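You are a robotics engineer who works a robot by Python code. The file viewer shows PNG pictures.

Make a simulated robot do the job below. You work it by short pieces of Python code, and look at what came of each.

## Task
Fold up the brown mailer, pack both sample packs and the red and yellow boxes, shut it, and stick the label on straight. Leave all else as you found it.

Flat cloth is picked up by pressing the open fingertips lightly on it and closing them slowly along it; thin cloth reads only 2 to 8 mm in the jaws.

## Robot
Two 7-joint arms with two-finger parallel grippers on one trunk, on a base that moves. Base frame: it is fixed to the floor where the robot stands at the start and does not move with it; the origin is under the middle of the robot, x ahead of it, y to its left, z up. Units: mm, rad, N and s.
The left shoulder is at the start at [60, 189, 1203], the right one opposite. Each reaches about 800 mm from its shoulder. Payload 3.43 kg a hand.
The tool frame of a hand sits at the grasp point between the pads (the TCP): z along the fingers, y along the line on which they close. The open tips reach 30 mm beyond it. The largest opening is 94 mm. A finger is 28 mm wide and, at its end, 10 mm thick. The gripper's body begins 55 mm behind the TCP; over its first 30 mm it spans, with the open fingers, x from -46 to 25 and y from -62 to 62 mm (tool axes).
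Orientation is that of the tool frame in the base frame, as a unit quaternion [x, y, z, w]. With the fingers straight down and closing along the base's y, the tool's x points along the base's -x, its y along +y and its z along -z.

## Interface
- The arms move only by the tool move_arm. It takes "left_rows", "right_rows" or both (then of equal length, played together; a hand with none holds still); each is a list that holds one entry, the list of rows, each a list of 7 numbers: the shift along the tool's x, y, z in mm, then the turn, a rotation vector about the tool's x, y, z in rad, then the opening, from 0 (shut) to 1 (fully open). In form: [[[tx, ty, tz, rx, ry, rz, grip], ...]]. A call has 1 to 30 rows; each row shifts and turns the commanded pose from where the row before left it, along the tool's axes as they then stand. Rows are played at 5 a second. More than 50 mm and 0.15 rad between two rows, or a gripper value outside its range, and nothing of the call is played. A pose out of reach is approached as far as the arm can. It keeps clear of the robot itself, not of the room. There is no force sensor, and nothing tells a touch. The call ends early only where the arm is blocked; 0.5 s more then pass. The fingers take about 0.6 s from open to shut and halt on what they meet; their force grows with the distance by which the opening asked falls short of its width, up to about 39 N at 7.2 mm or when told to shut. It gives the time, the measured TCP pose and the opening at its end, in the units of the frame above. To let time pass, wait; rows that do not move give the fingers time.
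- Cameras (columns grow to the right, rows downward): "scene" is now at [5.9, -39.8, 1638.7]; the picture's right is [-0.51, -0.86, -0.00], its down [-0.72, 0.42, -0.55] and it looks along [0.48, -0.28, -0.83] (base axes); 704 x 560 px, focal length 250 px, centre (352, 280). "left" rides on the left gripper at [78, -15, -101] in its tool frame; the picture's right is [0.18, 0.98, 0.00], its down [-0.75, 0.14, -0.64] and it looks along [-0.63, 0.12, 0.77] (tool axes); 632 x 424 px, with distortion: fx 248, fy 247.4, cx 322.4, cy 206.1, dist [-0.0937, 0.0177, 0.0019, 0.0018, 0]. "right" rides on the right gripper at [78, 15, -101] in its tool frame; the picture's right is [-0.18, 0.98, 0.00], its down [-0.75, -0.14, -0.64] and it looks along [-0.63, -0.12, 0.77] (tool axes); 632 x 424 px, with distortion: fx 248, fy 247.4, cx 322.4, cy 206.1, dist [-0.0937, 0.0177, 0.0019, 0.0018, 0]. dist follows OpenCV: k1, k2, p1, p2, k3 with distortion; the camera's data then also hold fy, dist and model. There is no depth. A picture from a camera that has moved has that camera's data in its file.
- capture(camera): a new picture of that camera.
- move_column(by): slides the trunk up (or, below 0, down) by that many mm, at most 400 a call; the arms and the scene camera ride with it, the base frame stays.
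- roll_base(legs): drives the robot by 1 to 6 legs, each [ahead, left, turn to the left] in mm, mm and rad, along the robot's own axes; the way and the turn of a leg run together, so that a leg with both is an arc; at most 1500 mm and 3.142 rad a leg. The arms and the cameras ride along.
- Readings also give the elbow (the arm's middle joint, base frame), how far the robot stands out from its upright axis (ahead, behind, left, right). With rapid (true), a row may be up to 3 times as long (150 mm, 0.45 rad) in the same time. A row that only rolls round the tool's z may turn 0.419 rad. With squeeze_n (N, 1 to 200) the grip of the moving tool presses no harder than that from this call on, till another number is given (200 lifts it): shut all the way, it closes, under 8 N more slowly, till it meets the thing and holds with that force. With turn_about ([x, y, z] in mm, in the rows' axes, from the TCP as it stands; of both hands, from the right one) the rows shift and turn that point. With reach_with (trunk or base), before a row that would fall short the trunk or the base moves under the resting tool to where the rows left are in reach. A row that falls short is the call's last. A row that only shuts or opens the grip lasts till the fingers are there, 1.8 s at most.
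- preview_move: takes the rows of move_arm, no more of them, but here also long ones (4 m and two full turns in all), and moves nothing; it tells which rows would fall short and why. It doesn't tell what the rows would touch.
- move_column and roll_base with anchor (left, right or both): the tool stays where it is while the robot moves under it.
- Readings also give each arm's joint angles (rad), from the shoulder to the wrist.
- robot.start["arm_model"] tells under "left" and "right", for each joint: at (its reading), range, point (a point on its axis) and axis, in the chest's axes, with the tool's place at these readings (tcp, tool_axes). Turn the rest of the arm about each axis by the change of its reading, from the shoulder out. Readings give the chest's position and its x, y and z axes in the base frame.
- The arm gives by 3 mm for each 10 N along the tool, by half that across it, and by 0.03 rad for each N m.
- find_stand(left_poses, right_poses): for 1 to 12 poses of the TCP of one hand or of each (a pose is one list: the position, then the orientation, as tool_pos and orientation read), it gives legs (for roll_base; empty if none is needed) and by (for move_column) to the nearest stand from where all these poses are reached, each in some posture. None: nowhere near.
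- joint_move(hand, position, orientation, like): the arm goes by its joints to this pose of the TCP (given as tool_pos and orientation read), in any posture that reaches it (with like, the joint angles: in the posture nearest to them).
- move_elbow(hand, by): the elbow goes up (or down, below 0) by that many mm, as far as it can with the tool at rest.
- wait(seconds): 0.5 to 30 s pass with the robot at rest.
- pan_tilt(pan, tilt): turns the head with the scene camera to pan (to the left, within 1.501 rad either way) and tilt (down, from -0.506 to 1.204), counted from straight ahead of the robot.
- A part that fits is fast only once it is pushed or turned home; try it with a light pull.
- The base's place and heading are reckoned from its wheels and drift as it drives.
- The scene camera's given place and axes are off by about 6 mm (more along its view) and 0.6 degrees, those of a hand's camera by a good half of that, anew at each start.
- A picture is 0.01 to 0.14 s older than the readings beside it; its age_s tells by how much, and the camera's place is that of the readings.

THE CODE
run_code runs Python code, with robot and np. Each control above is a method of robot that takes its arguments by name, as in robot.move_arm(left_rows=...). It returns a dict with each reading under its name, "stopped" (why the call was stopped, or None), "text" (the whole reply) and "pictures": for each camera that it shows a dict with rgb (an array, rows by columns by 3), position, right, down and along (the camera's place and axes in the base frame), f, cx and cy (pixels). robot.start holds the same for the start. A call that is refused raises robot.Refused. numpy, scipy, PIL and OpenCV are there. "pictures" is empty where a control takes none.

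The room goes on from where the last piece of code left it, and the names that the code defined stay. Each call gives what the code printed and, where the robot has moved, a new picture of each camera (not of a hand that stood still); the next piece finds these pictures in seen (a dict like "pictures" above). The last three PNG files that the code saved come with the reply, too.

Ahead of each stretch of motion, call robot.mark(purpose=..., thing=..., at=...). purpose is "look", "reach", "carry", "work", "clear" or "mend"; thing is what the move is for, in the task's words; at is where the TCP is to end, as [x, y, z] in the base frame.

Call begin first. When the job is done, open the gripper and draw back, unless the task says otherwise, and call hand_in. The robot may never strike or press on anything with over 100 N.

Request:
begin()

```text
The code runs in /workdir/runs/start0.
time: 0.0
left_tool_pos: [408.7, -67.6, 949.2]
left_orientation: [0.0, 1.0, 0.001, 0.0]
left_width: 93.9
left_joint angles: [-0.634, 0.742, 0.309, 1.552, 0.0, 0.539, 0.634]
left_elbow: [272.5, 34.0, 1369.6]
right_tool_pos: [262.4, -378.1, 965.2]
right_orientation: [0.0, 1.0, 0.002, -0.001]
right_width: 94.2
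right_joint angles: [0.752, 0.098, 0.878, 1.881, 0.0, 0.284, -0.752]
right_elbow: [182.1, -304.1, 1418.9]
trunk travel left (down, up): [-775.0, 215.0]
robot x, y, heading: [-1.8, -2.4, 0.001]
stands out: [463.0, 230.0, 279.0, 441.0]
chest position: [1.9, -1.9, 1202.4]
chest axes: [[1.0, 0.0, -0.0012], [0.0, 1.0, 0.0014], [0.0012, -0.0014, 1.0]]
head pan, tilt: [-0.532, 0.981]
at 0 s; pictures: scene, right, left
```

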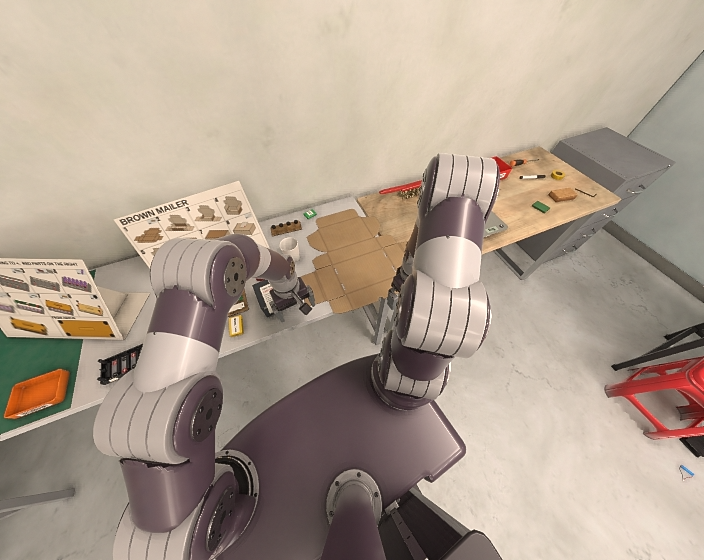

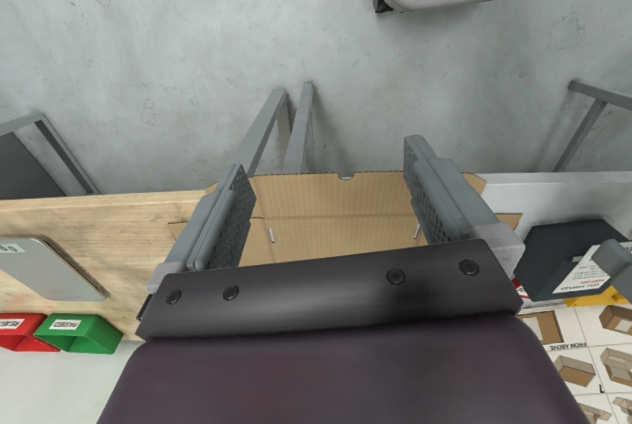

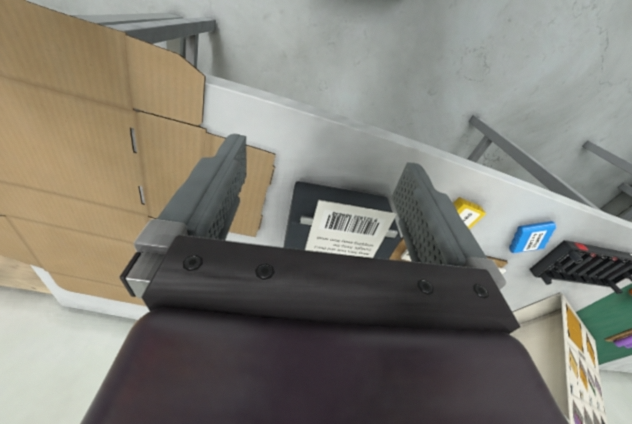

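```python
import numpy as np, cv2
from PIL import Image
print(robot.start.keys())
print(robot.start['text'])
for k,v in robot.start['pictures'].items():
    print(k,{a:(b if a!='rgb' else b.shape) for a,b in v.items()})
print(robot.start['arm_model'])
def crop(pic,x0,y0,x1,y1,s,name):
    im=Image.fromarray(pic['rgb'] if isinstance(pic,dict) else pic).crop((x0,y0,x1,y1)).resize((int((x1-x0)*s),int((y1-y0)*s)),Image.LANCZOS)
    im.save(name)
P=robot.start['pictures']
crop(P['scene'],100,170,280,280,6,'a.png')
crop(P['scene'],200,180,440,350,5,'b.png')
print([m for m in dir(robot) if not m.startswith('_')])
```

```text
dict_keys(['stopped', 'text', 'time', 'left_tool_pos', 'left_orientation', 'left_width', 'left_joint angles', 'left_elbow', 'right_tool_pos', 'right_orientation', 'right_width', 'right_joint angles', 'right_elbow', 'trunk travel left (down, up)', 'robot x, y, heading', 'stands out', 'chest position', 'chest axes', 'head pan, tilt', 'pictures', 'arm_model'])
time: 0.0
left_tool_pos: [408.7, -67.6, 949.2]
left_orientation: [0.0, 1.0, 0.001, 0.0]
left_width: 93.9
left_joint angles: [-0.634, 0.742, 0.309, 1.552, 0.0, 0.539, 0.634]
left_elbow: [272.5, 34.0, 1369.6]
right_tool_pos: [262.4, -378.1, 965.2]
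right_orientation: [0.0, 1.0, 0.002, -0.001]
right_width: 94.2
right_joint angles: [0.752, 0.098, 0.878, 1.881, 0.0, 0.284, -0.752]
right_elbow: [182.1, -304.1, 1418.9]
trunk travel left (down, up): [-775.0, 215.0]
robot x, y, heading: [-1.8, -2.4, 0.001]
stands out: [463.0, 230.0, 279.0, 441.0]
chest position: [1.9, -1.9, 1202.4]
chest axes: [[1.0, 0.0, -0.0012], [0.0, 1.0, 0.0014], [0.0012, -0.0014, 1.0]]
head pan, tilt: [-0.532, 0.981]
scene {'position': array([   5.9,  -39.8, 1638.7]), 'right': array([-5.074e-01, -8.617e-01, -6.000e-04]), 'down': array([-0.7168,  0.4224, -0.5547]), 'along': array([ 0.4782, -0.281 , -0.832 ]), 'f': 249.5, 'cx': 352.0, 'cy': 280.0, 'age_s': 0.045, 'rgb': (560, 704, 3)}
right {'position': array([ 185.8, -363.5, 1066.9]), 'right': array([0.1837, 0.983 , 0.002 ]), 'down': array([ 0.7547, -0.1423,  0.6405]), 'along': array([ 0.6298, -0.1161, -0.768 ]), 'f': 248.0, 'cx': 322.4, 'cy': 206.1, 'fy': 247.4, 'dist': array([-0.0937,  0.0177,  0.0019,  0.0018,  0.    ]), 'model': 'radial', 'age_s': 0.024, 'rgb': (424, 632, 3)}
left {'position': array([ 331.3,  -82.3, 1049.4]), 'right': array([-0.1843,  0.9829,  0.0013]), 'down': array([0.7538, 0.1405, 0.6418]), 'along': array([ 0.6306,  0.1193, -0.7669]), 'f': 248.0, 'cx': 322.4, 'cy': 206.1, 'fy': 247.4, 'dist': array([-0.0937,  0.0177,  0.0019,  0.0018,  0.    ]), 'model': 'radial', 'age_s': 0.054, 'rgb': (424, 632, 3)}
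{'left': {'at': [-0.63425, 0.74107, 0.30823, 1.55212, 0.0, 0.53966, 0.63425], 'range': [[-2.25147, 2.25147], [-0.31416, 2.70526], [-0.45379, 1.65806], [0.03491, 2.56563], [-2.86234, 2.86234], [-2.00713, 0.95993], [-3.00197, 3.00197]], 'point': [[58.6, 190.3, -99.8], [58.5, 190.5, 0.2], [144.7, 127.1, 117.5], [269.5, 35.4, 166.8], [329.3, -8.7, 110.5], [405.7, -65.0, -47.0], [405.8, -65.1, -117.0]], 'axis': [[-0.0012, 0.0014, 1.0], [0.5926, 0.8055, -0.0004], [0.5926, 0.8055, -0.0004], [0.5926, 0.8055, -0.0004], [-0.4153, 0.3059, 0.8567], [0.5926, 0.8055, -0.0004], [-0.0016, 0.0017, 1.0]], 'slides': [False, False, False, False, False, False, False], 'tcp': [406.0, -65.3, -252.0], 'tool_axes': [[-1.0, 0.0, -0.0016], [0.0, 1.0, -0.0017], [0.0016, -0.0017, -1.0]]}, 'right': {'at': [0.75294, 0.09809, 0.87755, 1.88094, -0.00052, 0.28466, -0.75241], 'range': [[-2.25147, 2.25147], [-0.31416, 2.70526], [-0.45379, 1.65806], [0.03491, 2.56563], [-2.86234, 2.86234], [-2.00713, 0.95993], [-3.00197, 3.00197]], 'point': [[58.6, -187.3, -99.3], [58.5, -187.2, 0.7], [69.7, -197.6, 158.8], [179.7, -300.7, 219.3], [221.8, -340.2, 146.1], [259.8, -375.8, -30.3], [259.9, -375.9, -100.3]], 'axis': [[0.0012, -0.0014, -1.0], [0.6838, 0.7296, -0.0002], [0.6838, 0.7296, -0.0002], [0.6838, 0.7296, -0.0002], [0.2064, -0.1937, -0.9591], [0.6834, 0.73, -0.0003], [0.0014, -0.0018, -1.0]], 'slides': [False, False, False, False, False, False, False], 'tcp': [260.1, -376.2, -235.3], 'tool_axes': [[-1.0, 0.0, -0.0014], [0.0, 1.0, -0.0018], [0.0014, -0.0018, -1.0]]}}
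['Refused', 'start']
at 0 s; pictures: a.png, b.png
```

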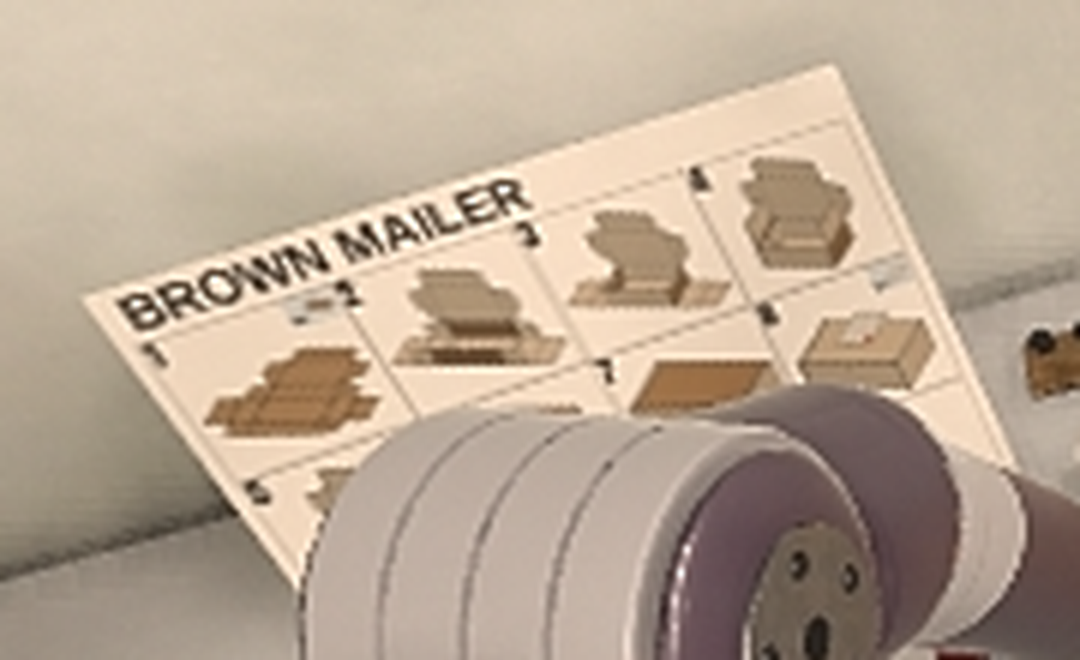

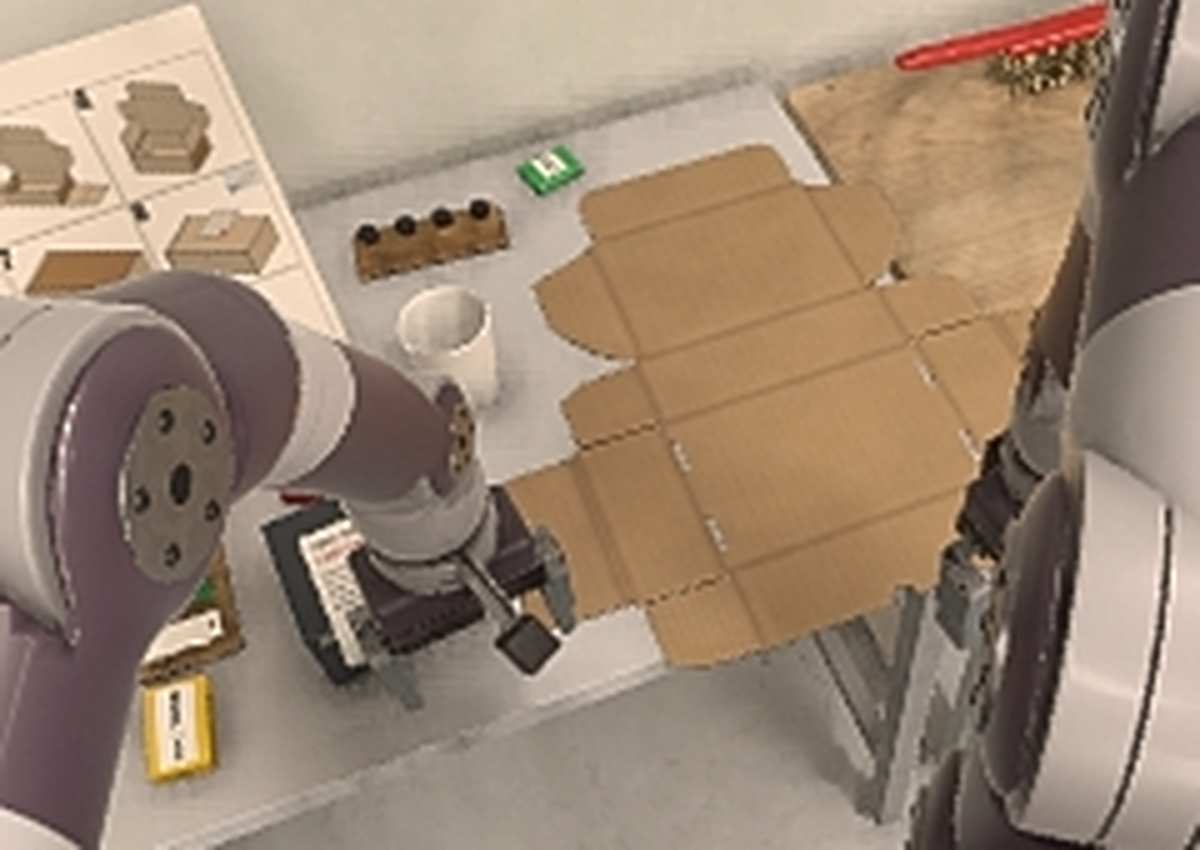

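```python
from scipy.spatial.transform import Rotation as Rot
def ray(pic,u,v):
    f=pic['f'];fy=pic.get('fy',f)
    if 'dist' in pic:
        K=np.array([[f,0,pic['cx']],[0,fy,pic['cy']],[0,0,1.]])
        p=cv2.undistortPointsIter(np.array([[[u,v]]],float),K,np.array(pic['dist'],float),None,None,(cv2.TERM_CRITERIA_COUNT|cv2.TERM_CRITERIA_EPS,100,1e-9))[0,0]
    else: p=np.array([(u-pic['cx'])/f,(v-pic['cy'])/fy])
    d=np.array(pic['along'])+p[0]*np.array(pic['right'])+p[1]*np.array(pic['down'])
    return np.array(pic['position'],float),d/np.linalg.norm(d)
def onz(pic,u,v,z):
    o,d=ray(pic,u,v); return o+d*(z-o[2])/d[2]
def onplane(pic,u,v,p0,n):
    o,d=ray(pic,u,v); n=np.array(n,float); return o+d*((np.array(p0)-o)@n)/(d@n)
def proj(pic,P):
    P=np.atleast_2d(np.array(P,float))-np.array(pic['position'])
    x=P@np.array(pic['right']);y=P@np.array(pic['down']);z=P@np.array(pic['along'])
    x=x/z;y=y/z
    if 'dist' in pic:
        k1,k2,p1,p2,k3=pic['dist'];r2=x*x+y*y
        s=1+k1*r2+k2*r2*r2+k3*r2**3
        x,y=x*s+2*p1*x*y+p2*(r2+2*x*x),y*s+p1*(r2+2*y*y)+2*p2*x*y
    return np.stack([pic['cx']+pic['f']*x,pic['cy']+pic.get('fy',pic['f'])*y],1)
def tri(*obs):
    A=np.zeros((3,3));b=np.zeros(3);R=[]
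    for pic,u,v in obs:
        o,d=ray(pic,u,v);M=np.eye(3)-np.outer(d,d);A+=M;b+=M@o;R.append((o,M))
    p=np.linalg.solve(A,b)
    return p,[round(float(np.linalg.norm(M@(p-o))),1) for o,M in R]
np.set_printoptions(precision=1,suppress=True,linewidth=160)
def gcrop(pic,x0,y0,x1,y1,s,name,step=10,pts=None):
    a=pic['rgb'] if isinstance(pic,dict) else pic
    im=np.array(Image.fromarray(a).crop((x0,y0,x1,y1)).resize((int((x1-x0)*s),int((y1-y0)*s)),Image.BICUBIC))
    for x in range((x0//step+1)*step,x1,step):
        X=int((x+.5-x0)*s);cv2.line(im,(X,0),(X,8),(255,0,0),1);cv2.putText(im,str(x),(X-12,20),0,0.38,(255,0,0),1)
    for y in range((y0//step+1)*step,y1,step):
        Y=int((y+.5-y0)*s);cv2.line(im,(0,Y),(8,Y),(255,0,0),1);cv2.putText(im,str(y),(10,Y+4),0,0.38,(255,0,0),1)
    if pts is not None:
        for u,v in pts: cv2.circle(im,(int((u+.5-x0)*s),int((v+.5-y0)*s)),3,(0,0,255),1)
    Image.fromarray(im).save(name)
S,L,R_=P['scene'],P['left'],P['right']
print(tri((S,336.1,271.1),(L,141,195),(R_,417,232)))
print(tri((S,342.7,286.1),(L,133,140),(R_,417,232)))
print(tri((S,336.1,271.1),(L,141,195)))
print(tri((S,342.7,286.1),(L,133,140)))
gcrop(L,0,0,320,320,3.5,'a.png',20)
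gcrop(R_,150,140,632,424,2.5,'b.png',20)
gcrop(L,270,150,632,424,3.2,'c.png',20)
```

```text
(array([ 536.6, -272.9,  800.9]), [22.2, 17.4, 38.4])
(array([ 478.1, -271.8,  804.4]), [3.3, 2.4, 1.4])
(array([ 566.1, -290.6,  792.6]), [1.6, 1.6])
(array([ 485.2, -278.6,  791.8]), [0.9, 0.9])
at 0 s; pictures: a.png, b.png, c.png
```

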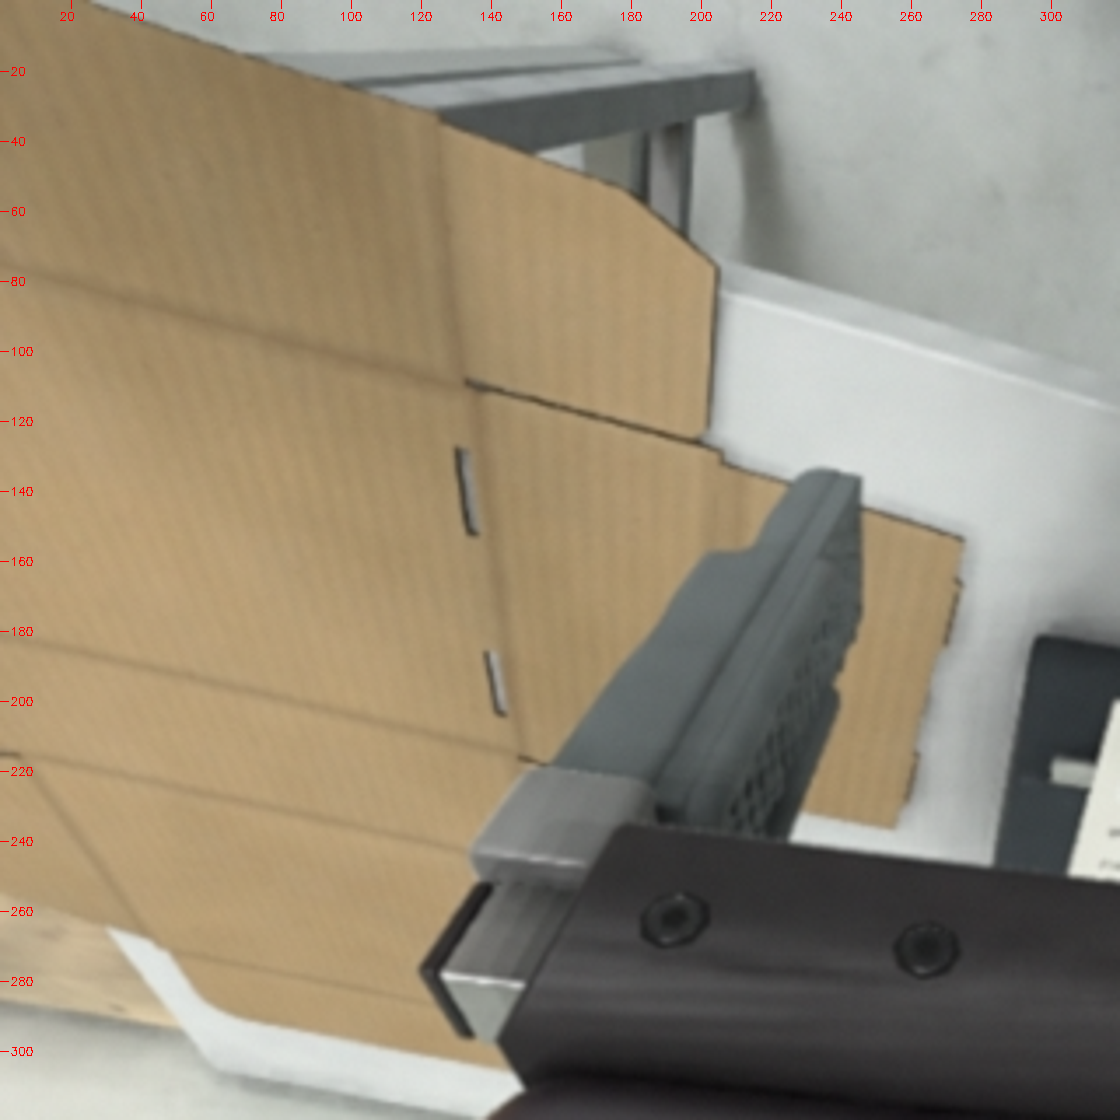

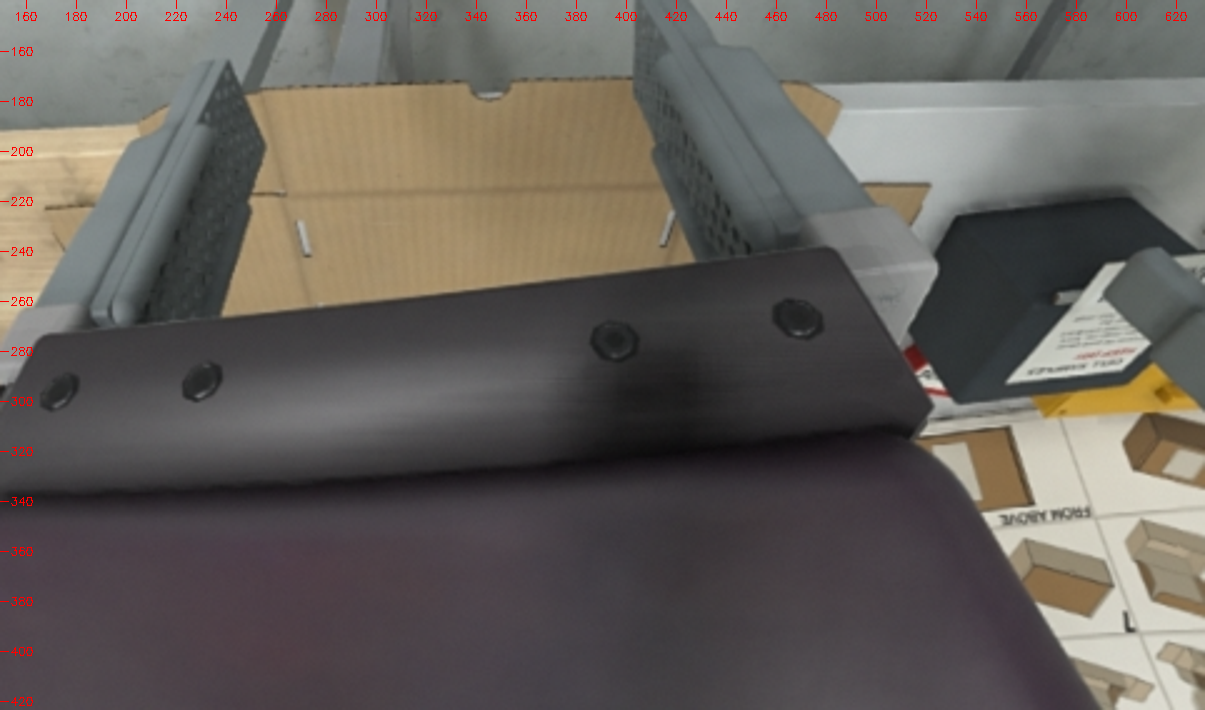

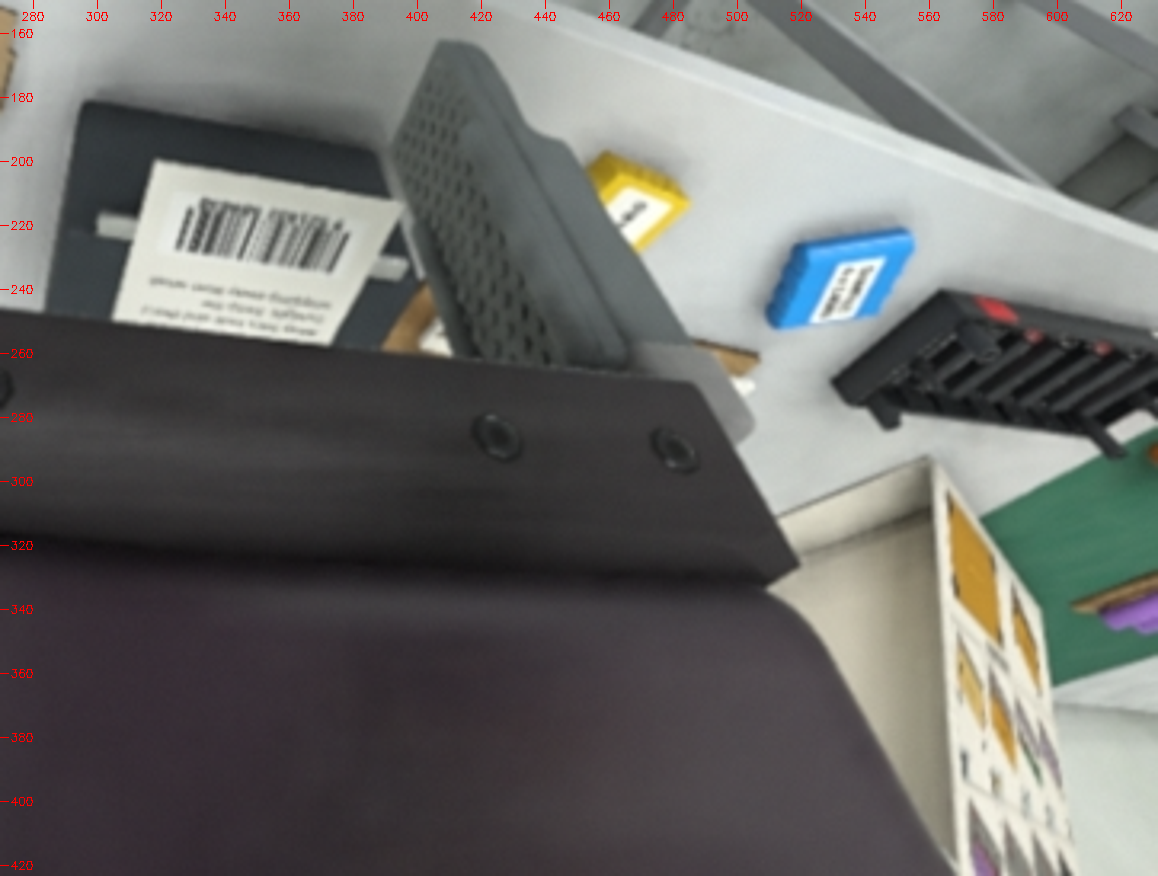

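```python
def ortho(pic,z,xr,yr,s,name=None,grid=50,lines=None):
    # picture: up = +x, left = +y
    xs=np.arange(xr[1],xr[0],-1/s);ys=np.arange(yr[1],yr[0],-1/s)
    Y,X=np.meshgrid(ys,xs)
    Pts=np.stack([X.ravel(),Y.ravel(),np.full(X.size,z)],1)
    uv=proj(pic,Pts)
    dep=(Pts-np.array(pic['position']))@np.array(pic['along'])
    q=(Pts-np.array(pic['position']));rr=np.hypot(q@pic['right'],q@pic['down'])/np.maximum(dep,1e-6)
    uv[(dep<=0)|(rr>2.2)]=-100
    im=cv2.remap(pic['rgb'],uv[:,0].reshape(X.shape).astype('f4'),uv[:,1].reshape(X.shape).astype('f4'),cv2.INTER_CUBIC)
    if grid:
        ov=im.copy()
        for x in range(int(np.ceil(xr[0]/grid))*grid,int(xr[1]),grid):
            r=int(round((xr[1]-x)*s));cv2.line(ov,(0,r),(im.shape[1],r),(0,0,255),1);cv2.putText(im,str(x),(2,r-2),0,0.42,(255,0,0),1);cv2.putText(ov,str(x),(2,r-2),0,0.42,(255,0,0),1)
        for y in range(int(np.ceil(yr[0]/grid))*grid,int(yr[1]),grid):
            c=int(round((yr[1]-y)*s));cv2.line(ov,(c,0),(c,im.shape[0]),(0,0,255),1);cv2.putText(im,str(y),(c+2,12),0,0.42,(255,0,0),1);cv2.putText(ov,str(y),(c+2,12),0,0.42,(255,0,0),1)
        im=cv2.addWeighted(im,0.75,ov,0.25,0)
    if lines is not None:
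        for ln in lines:
            pts=np.array([[(yr[1]-p[1])*s,(xr[1]-p[0])*s] for p in ln])
            cv2.polylines(im,[np.round(pts*16).astype(np.int32)],False,(0,255,0),1,cv2.LINE_AA,4)
    if name: Image.fromarray(im).save(name)
    return im
ortho(S,797,(300,1100),(-850,400),1.1,'a.png')
ortho(L,797,(300,1000),(-700,300),1.3,'b.png')
ortho(R_,797,(300,700),(-850,100),1.3,'c.png');
```

```text
at 0 s; pictures: a.png, b.png, c.png
```

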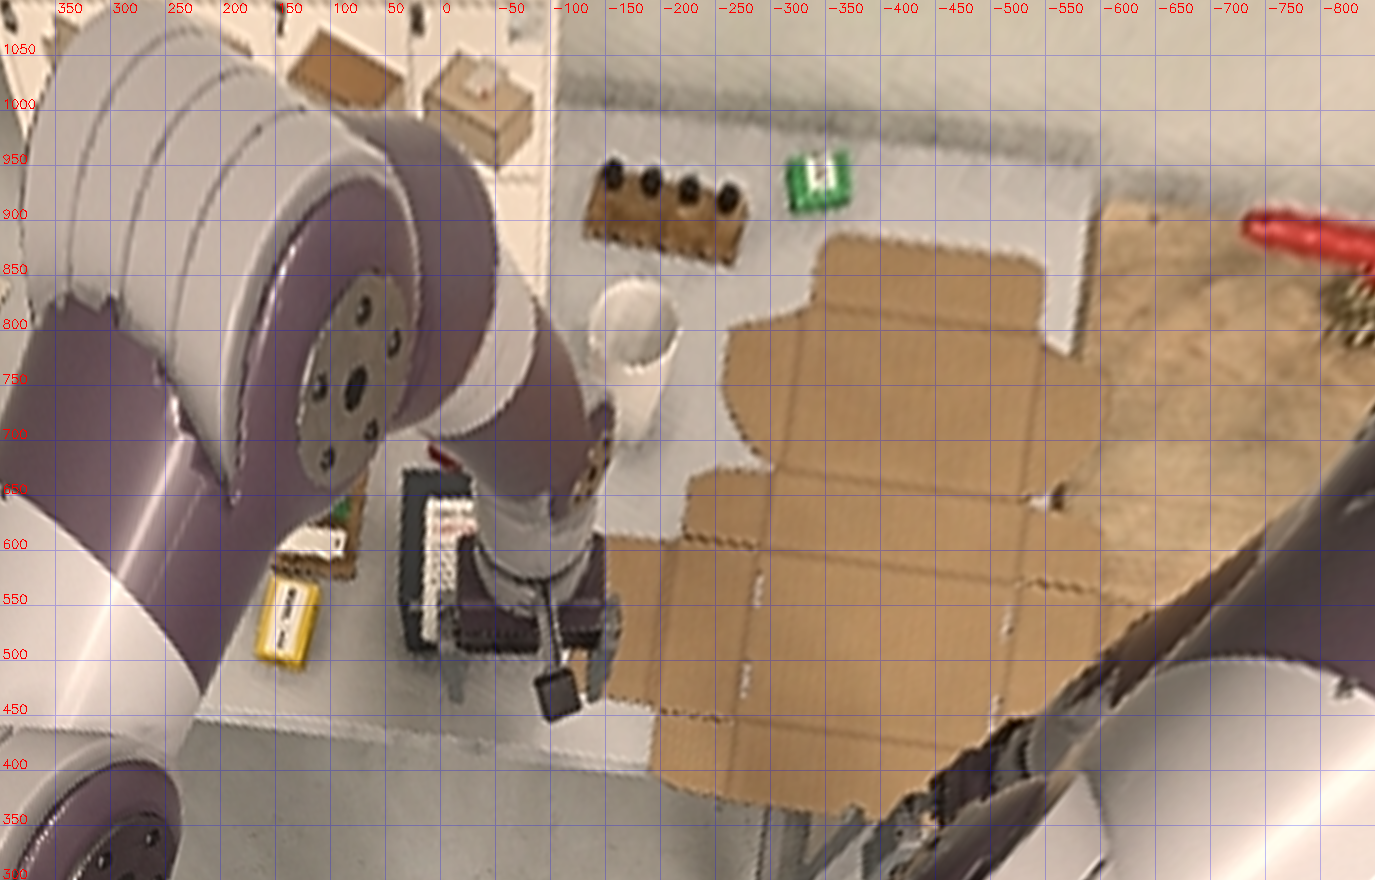

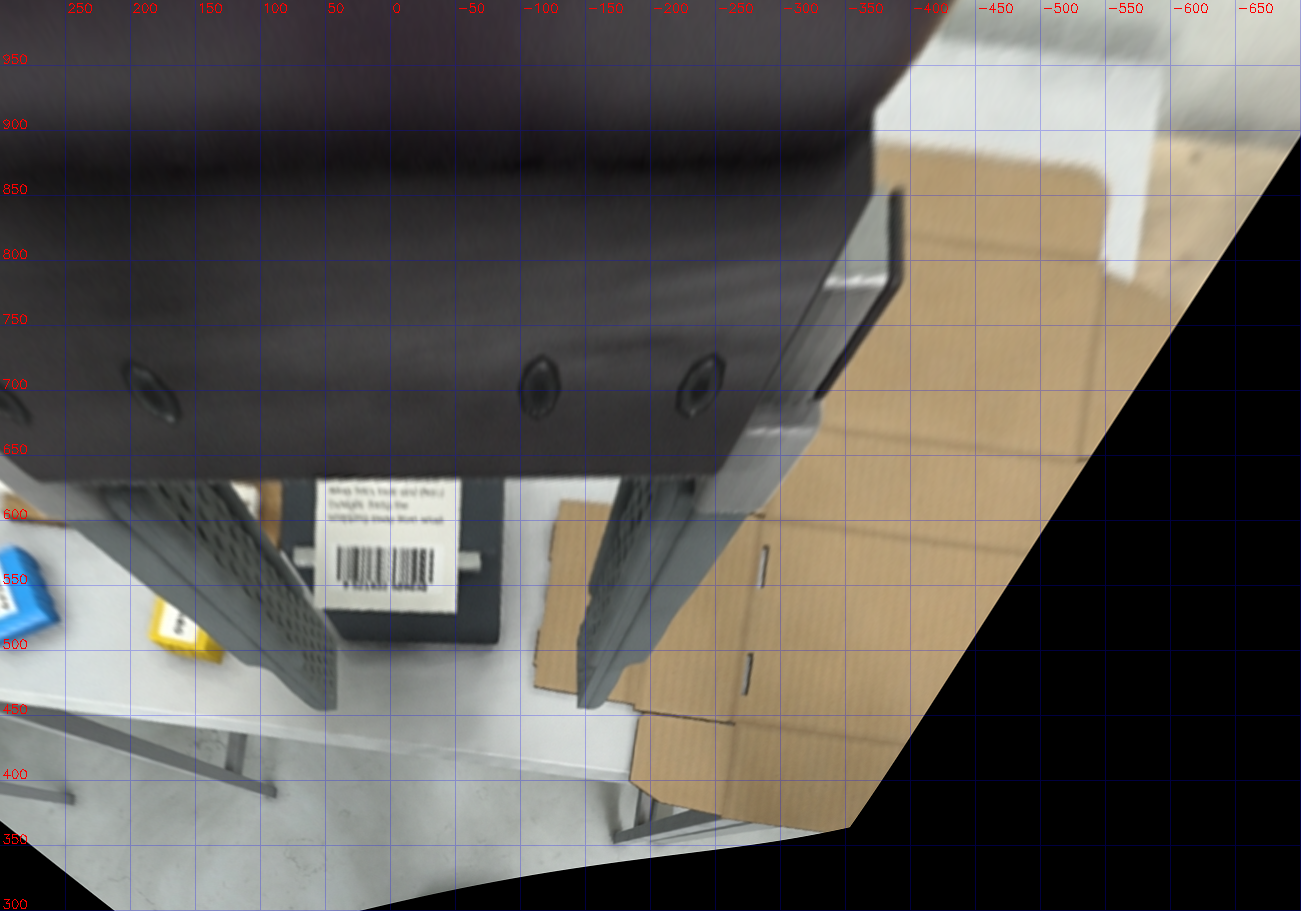

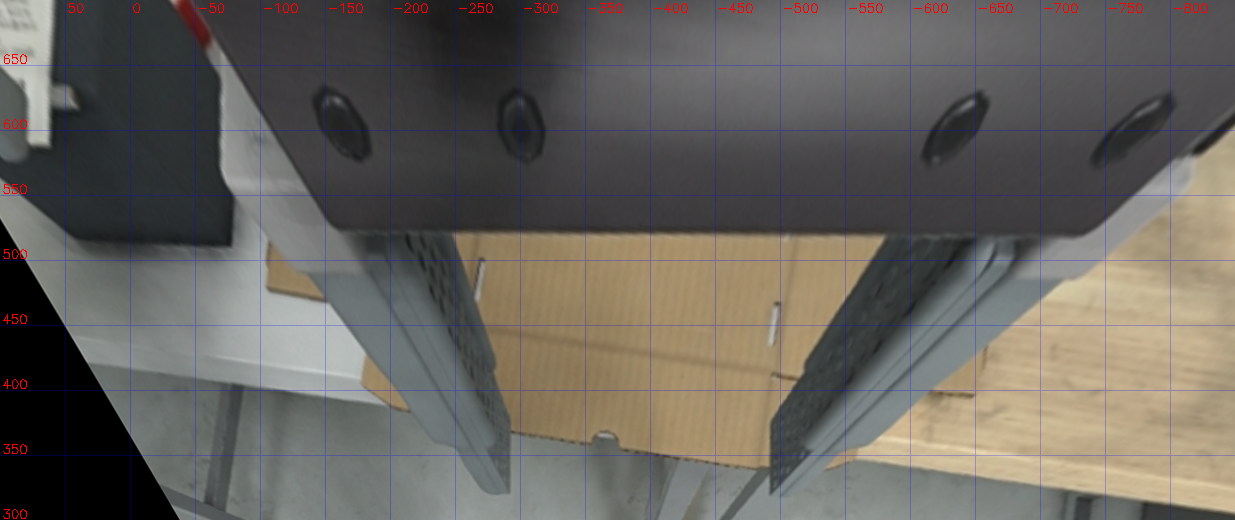

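```python
# base corner seen in right cam
for z in (0,100,200,300): print(z,onz(R_,378,12,z),onz(R_,400,12,z),onz(R_,485,2,z), onz(L,440,2,z))
# bench legs
print('legs',onz(R_,281,90,0),onz(R_,309,83,0),onz(L,213,25,0),onz(S,379,343,0), onz(R_,572,85,0))
gcrop(S,330,130,620,300,4,'a.png',20)
gcrop(R_,0,0,632,200,2,'b.png',20)
gcrop(R_,500,290,632,424,8,'c.png',20)
```

```text
0 [ 218.6 -169.6    0. ] [230.9 -92.6   0. ] [242.6 207.6   0. ] [219.5 306.7   0. ]
100 [ 215.6 -187.8  100. ] [ 226.6 -118.   100. ] [237.2 154.1 100. ] [230.2 269.6 100. ]
200 [ 212.5 -206.   200. ] [ 222.4 -143.3  200. ] [231.9 100.5 200. ] [240.8 232.6 200. ]
300 [ 209.4 -224.1  300. ] [ 218.2 -168.7  300. ] [226.6  47.  300. ] [251.5 195.5 300. ]
legs [ 417.9 -577.8    0. ] [ 413.4 -459.3    0. ] [ 432.4 -461.3    0. ] [ 414.3 -490.9    0. ] [588.7 648.3   0. ]
at 0 s; pictures: a.png, b.png, c.png
```

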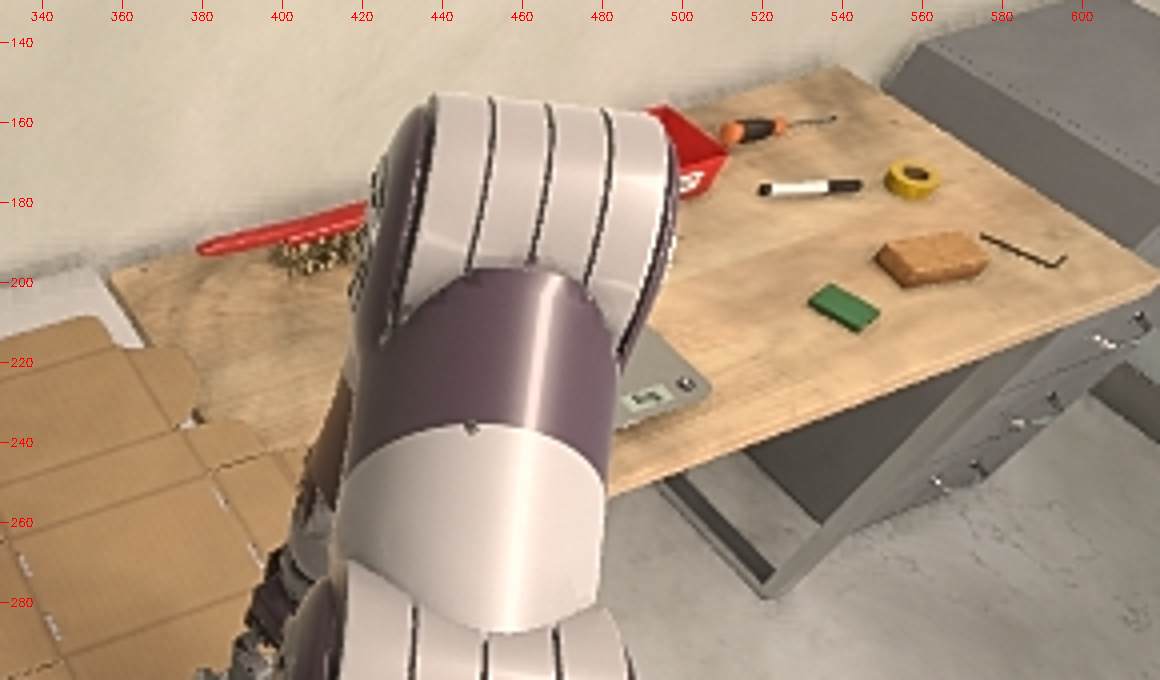

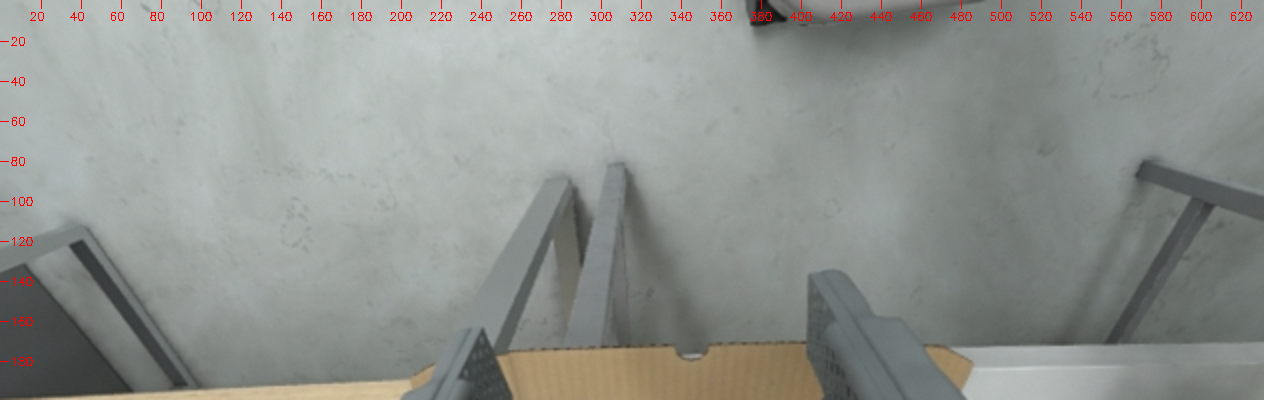

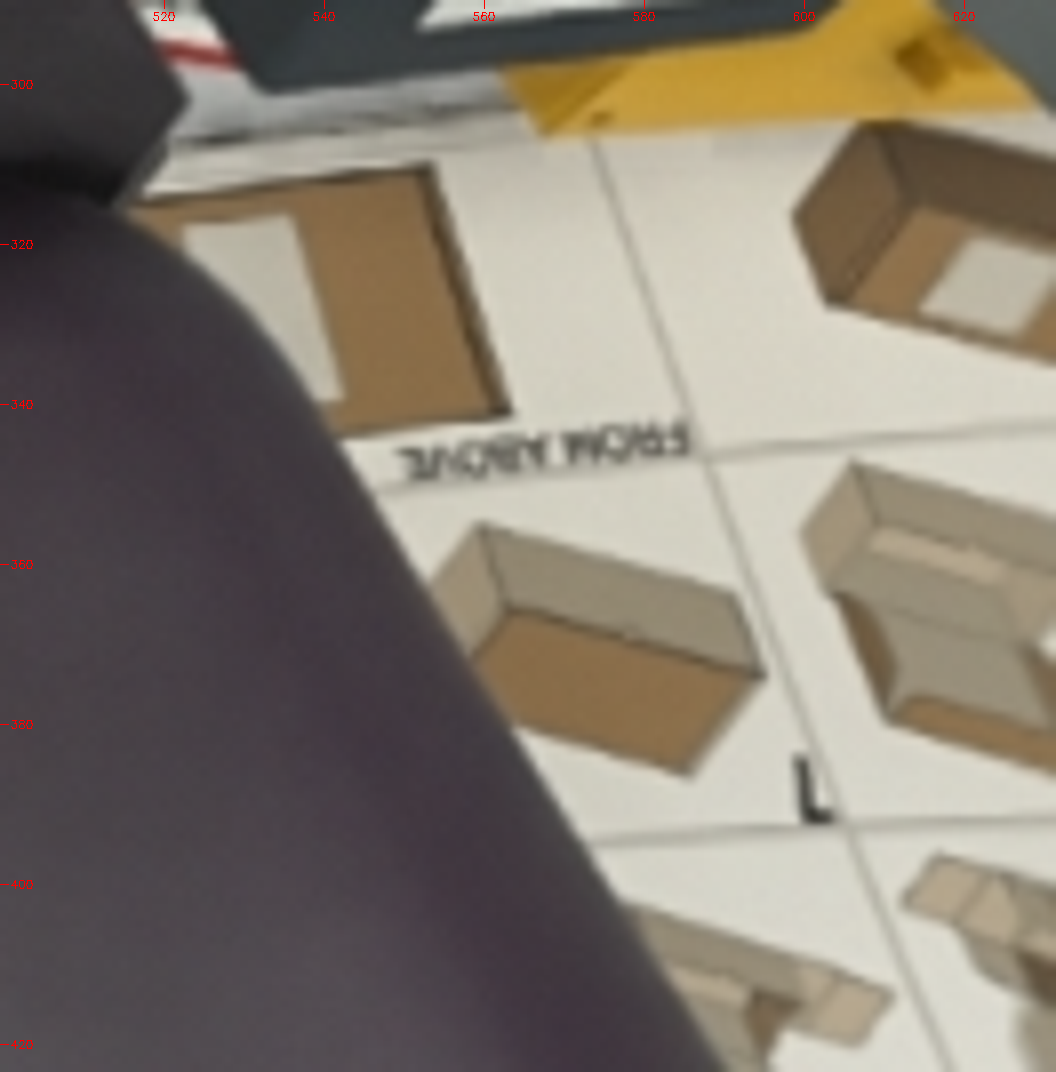

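```python
robot.mark(purpose="reach",thing="brown mailer",at=[455,-452,949])
r=robot.roll_base(legs=[[82,-324,-0.131]])
print(r['text'])
r=robot.pan_tilt(pan=0.0,tilt=0.80)
print(r['text'])
```

```text
time: 2.9
left_tool_pos: [455.4, -449.5, 949.3]
left_orientation: [0.065, 0.998, 0.001, -0.001]
left_width: 93.9
left_joint angles: [-0.635, 0.742, 0.307, 1.55, 0.0, 0.543, 0.635]
left_elbow: [332.8, -329.3, 1366.8]
right_tool_pos: [270.4, -738.8, 965.1]
right_orientation: [0.065, 0.998, 0.001, -0.001]
right_width: 94.2
right_joint angles: [0.752, 0.098, 0.876, 1.881, 0.0, 0.286, -0.752]
right_elbow: [198.8, -652.8, 1424.5]
trunk travel left (down, up): [-775.0, 215.0]
robot x, y, heading: [57.4, -332.2, -0.13]
stands out: [464.0, 245.0, 279.0, 440.0]
chest position: [60.3, -329.8, 1202.5]
chest axes: [[0.9913, -0.1313, -0.0012], [0.1313, 0.9913, 0.001], [0.0011, -0.0012, 1.0]]
head pan, tilt: [-0.532, 0.981]
time: 4.2
left_tool_pos: [455.3, -449.9, 949.2]
left_orientation: [0.065, 0.998, 0.001, -0.001]
left_width: 93.9
left_joint angles: [-0.635, 0.744, 0.307, 1.55, 0.0, 0.543, 0.635]
left_elbow: [332.8, -329.3, 1366.8]
right_tool_pos: [270.4, -739.3, 964.8]
right_orientation: [0.065, 0.998, 0.001, -0.001]
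right_width: 94.2
right_joint angles: [0.754, 0.099, 0.876, 1.88, 0.0, 0.286, -0.754]
right_elbow: [198.8, -652.8, 1424.5]
trunk travel left (down, up): [-775.0, 215.0]
robot x, y, heading: [57.4, -332.2, -0.13]
stands out: [464.0, 245.0, 279.0, 441.0]
chest position: [60.3, -330.1, 1202.5]
chest axes: [[0.9913, -0.1313, -0.0012], [0.1313, 0.9913, 0.0014], [0.001, -0.0015, 1.0]]
head pan, tilt: [-0.002, 0.799]
at 4 s; pictures: scene, right, left
```

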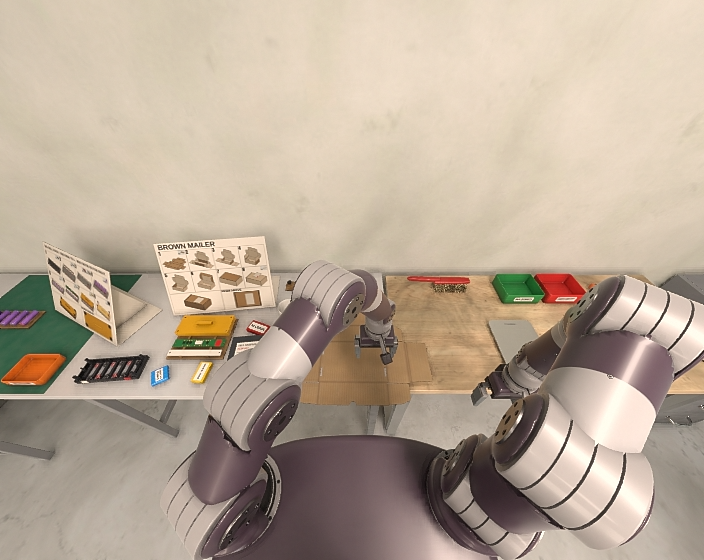

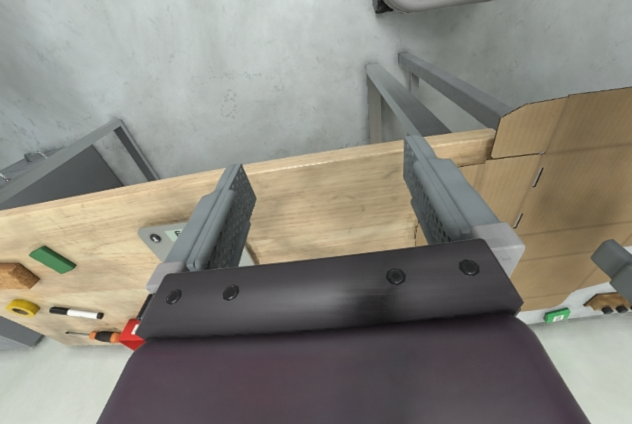

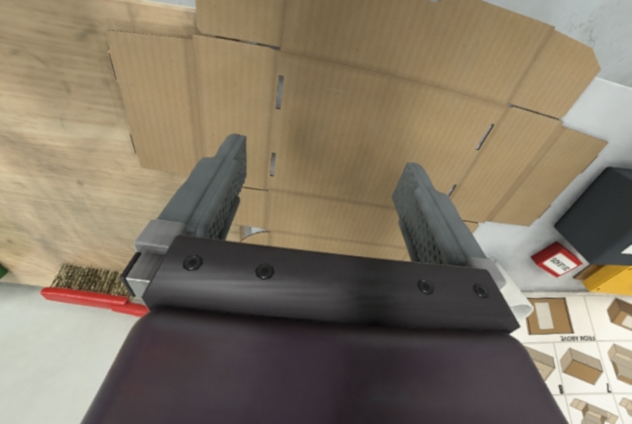

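```python
def cap(cam,n=4):
    ps=[robot.capture(camera=cam)['pictures'][cam] for _ in range(n)]
    p=dict(ps[-1]);p['rgb']=np.round(np.mean([q['rgb'].astype('f4') for q in ps],0)).astype('u1');return p
S1=cap('scene',6);L1=cap('left',4);R1=cap('right',4)
crop(S1,145,230,285,322,9,'a.png')
crop(S1,130,300,300,400,7,'b.png')
im=Image.fromarray(L1['rgb']).crop((510,230,632,424)).rotate(180).resize((122*6,194*6),Image.LANCZOS);im.save('c.png')
print(robot.capture(camera='scene')['text'])
```

```text
taken
at 4 s; pictures: a.png, b.png, c.png
```

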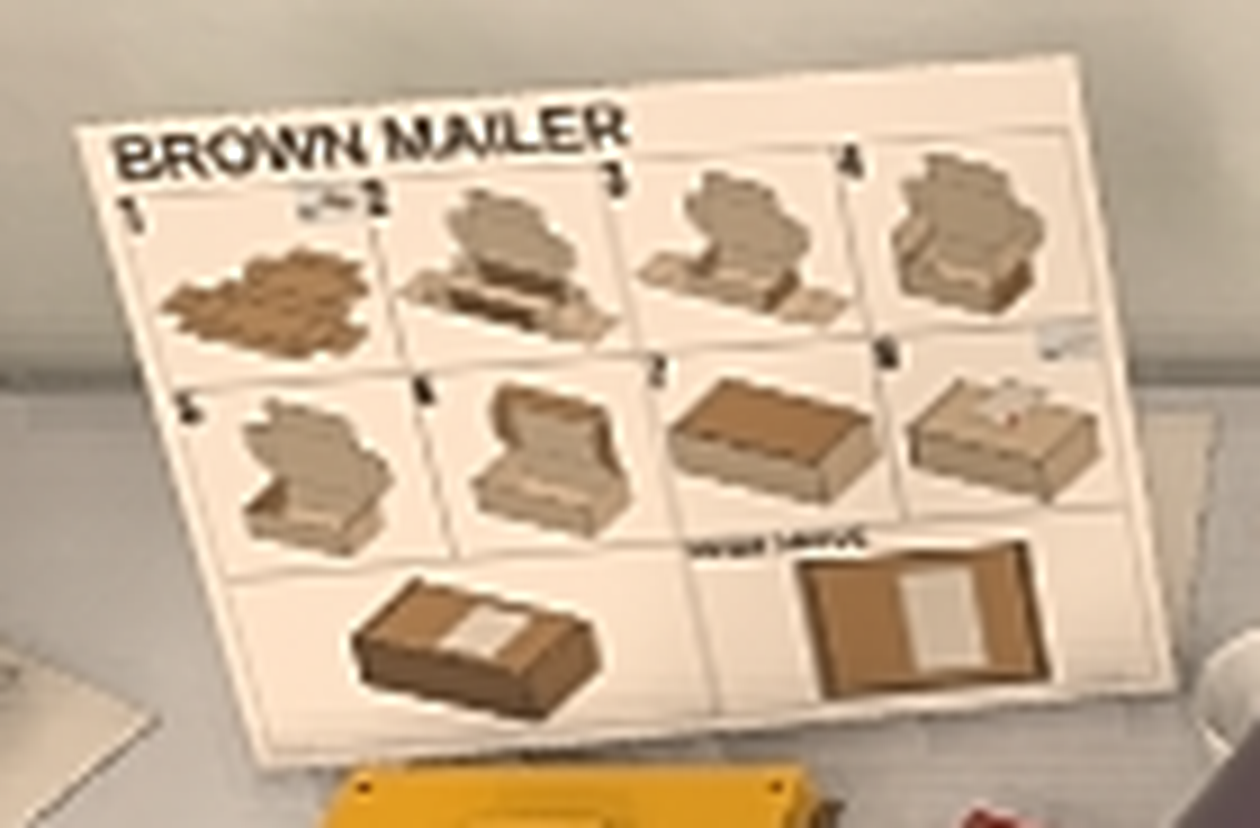

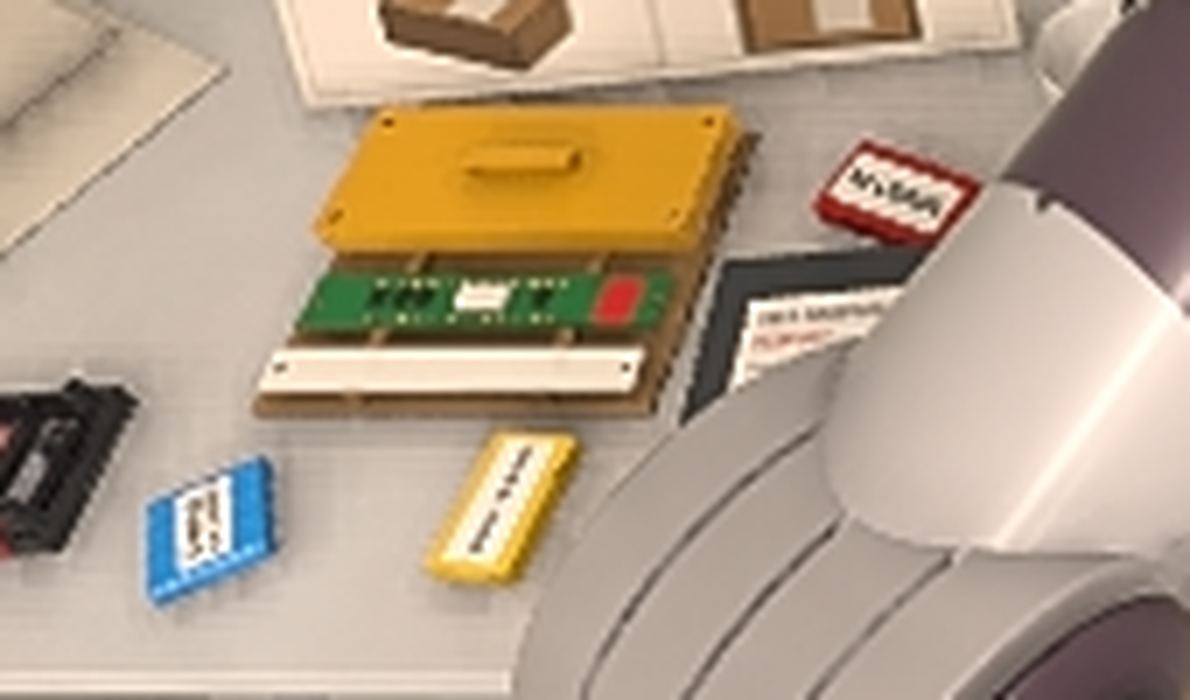

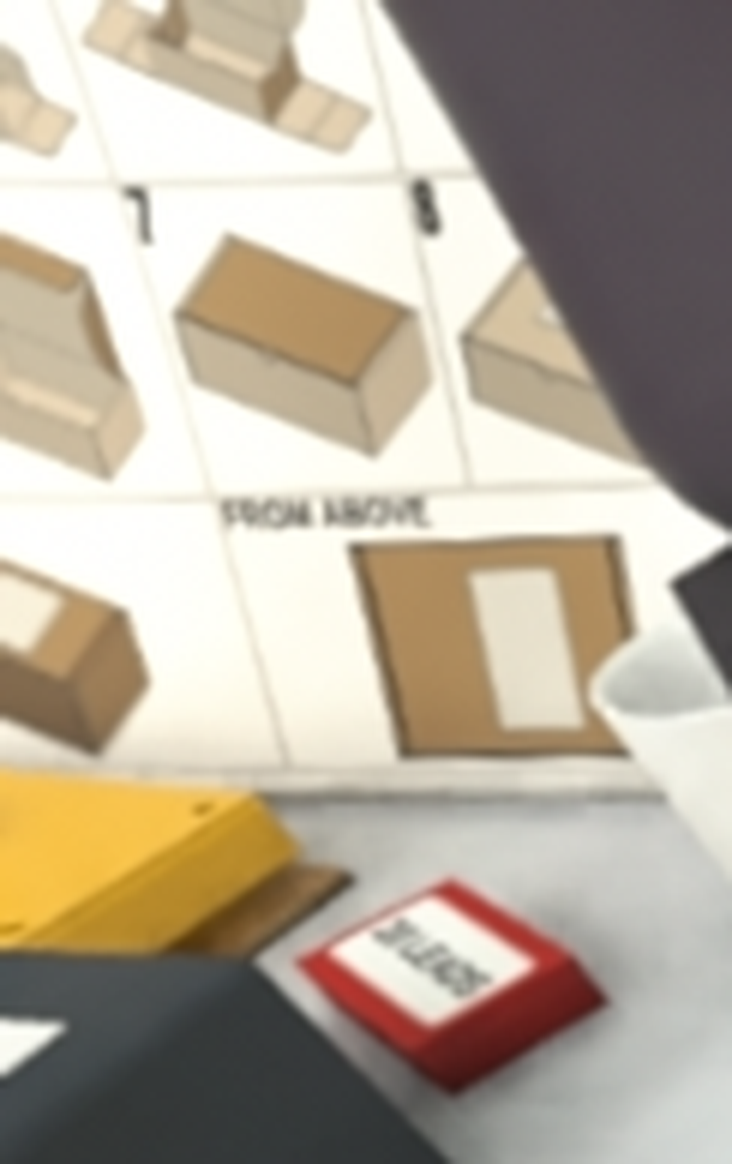

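```python
gcrop(L1,90,0,340,260,4.5,'a.png',10)
gcrop(L1,400,0,632,260,4.5,'b.png',10)
gcrop(R1,400,70,632,340,4.5,'c.png',10)
```

```text
at 4 s; pictures: a.png, b.png, c.png
```

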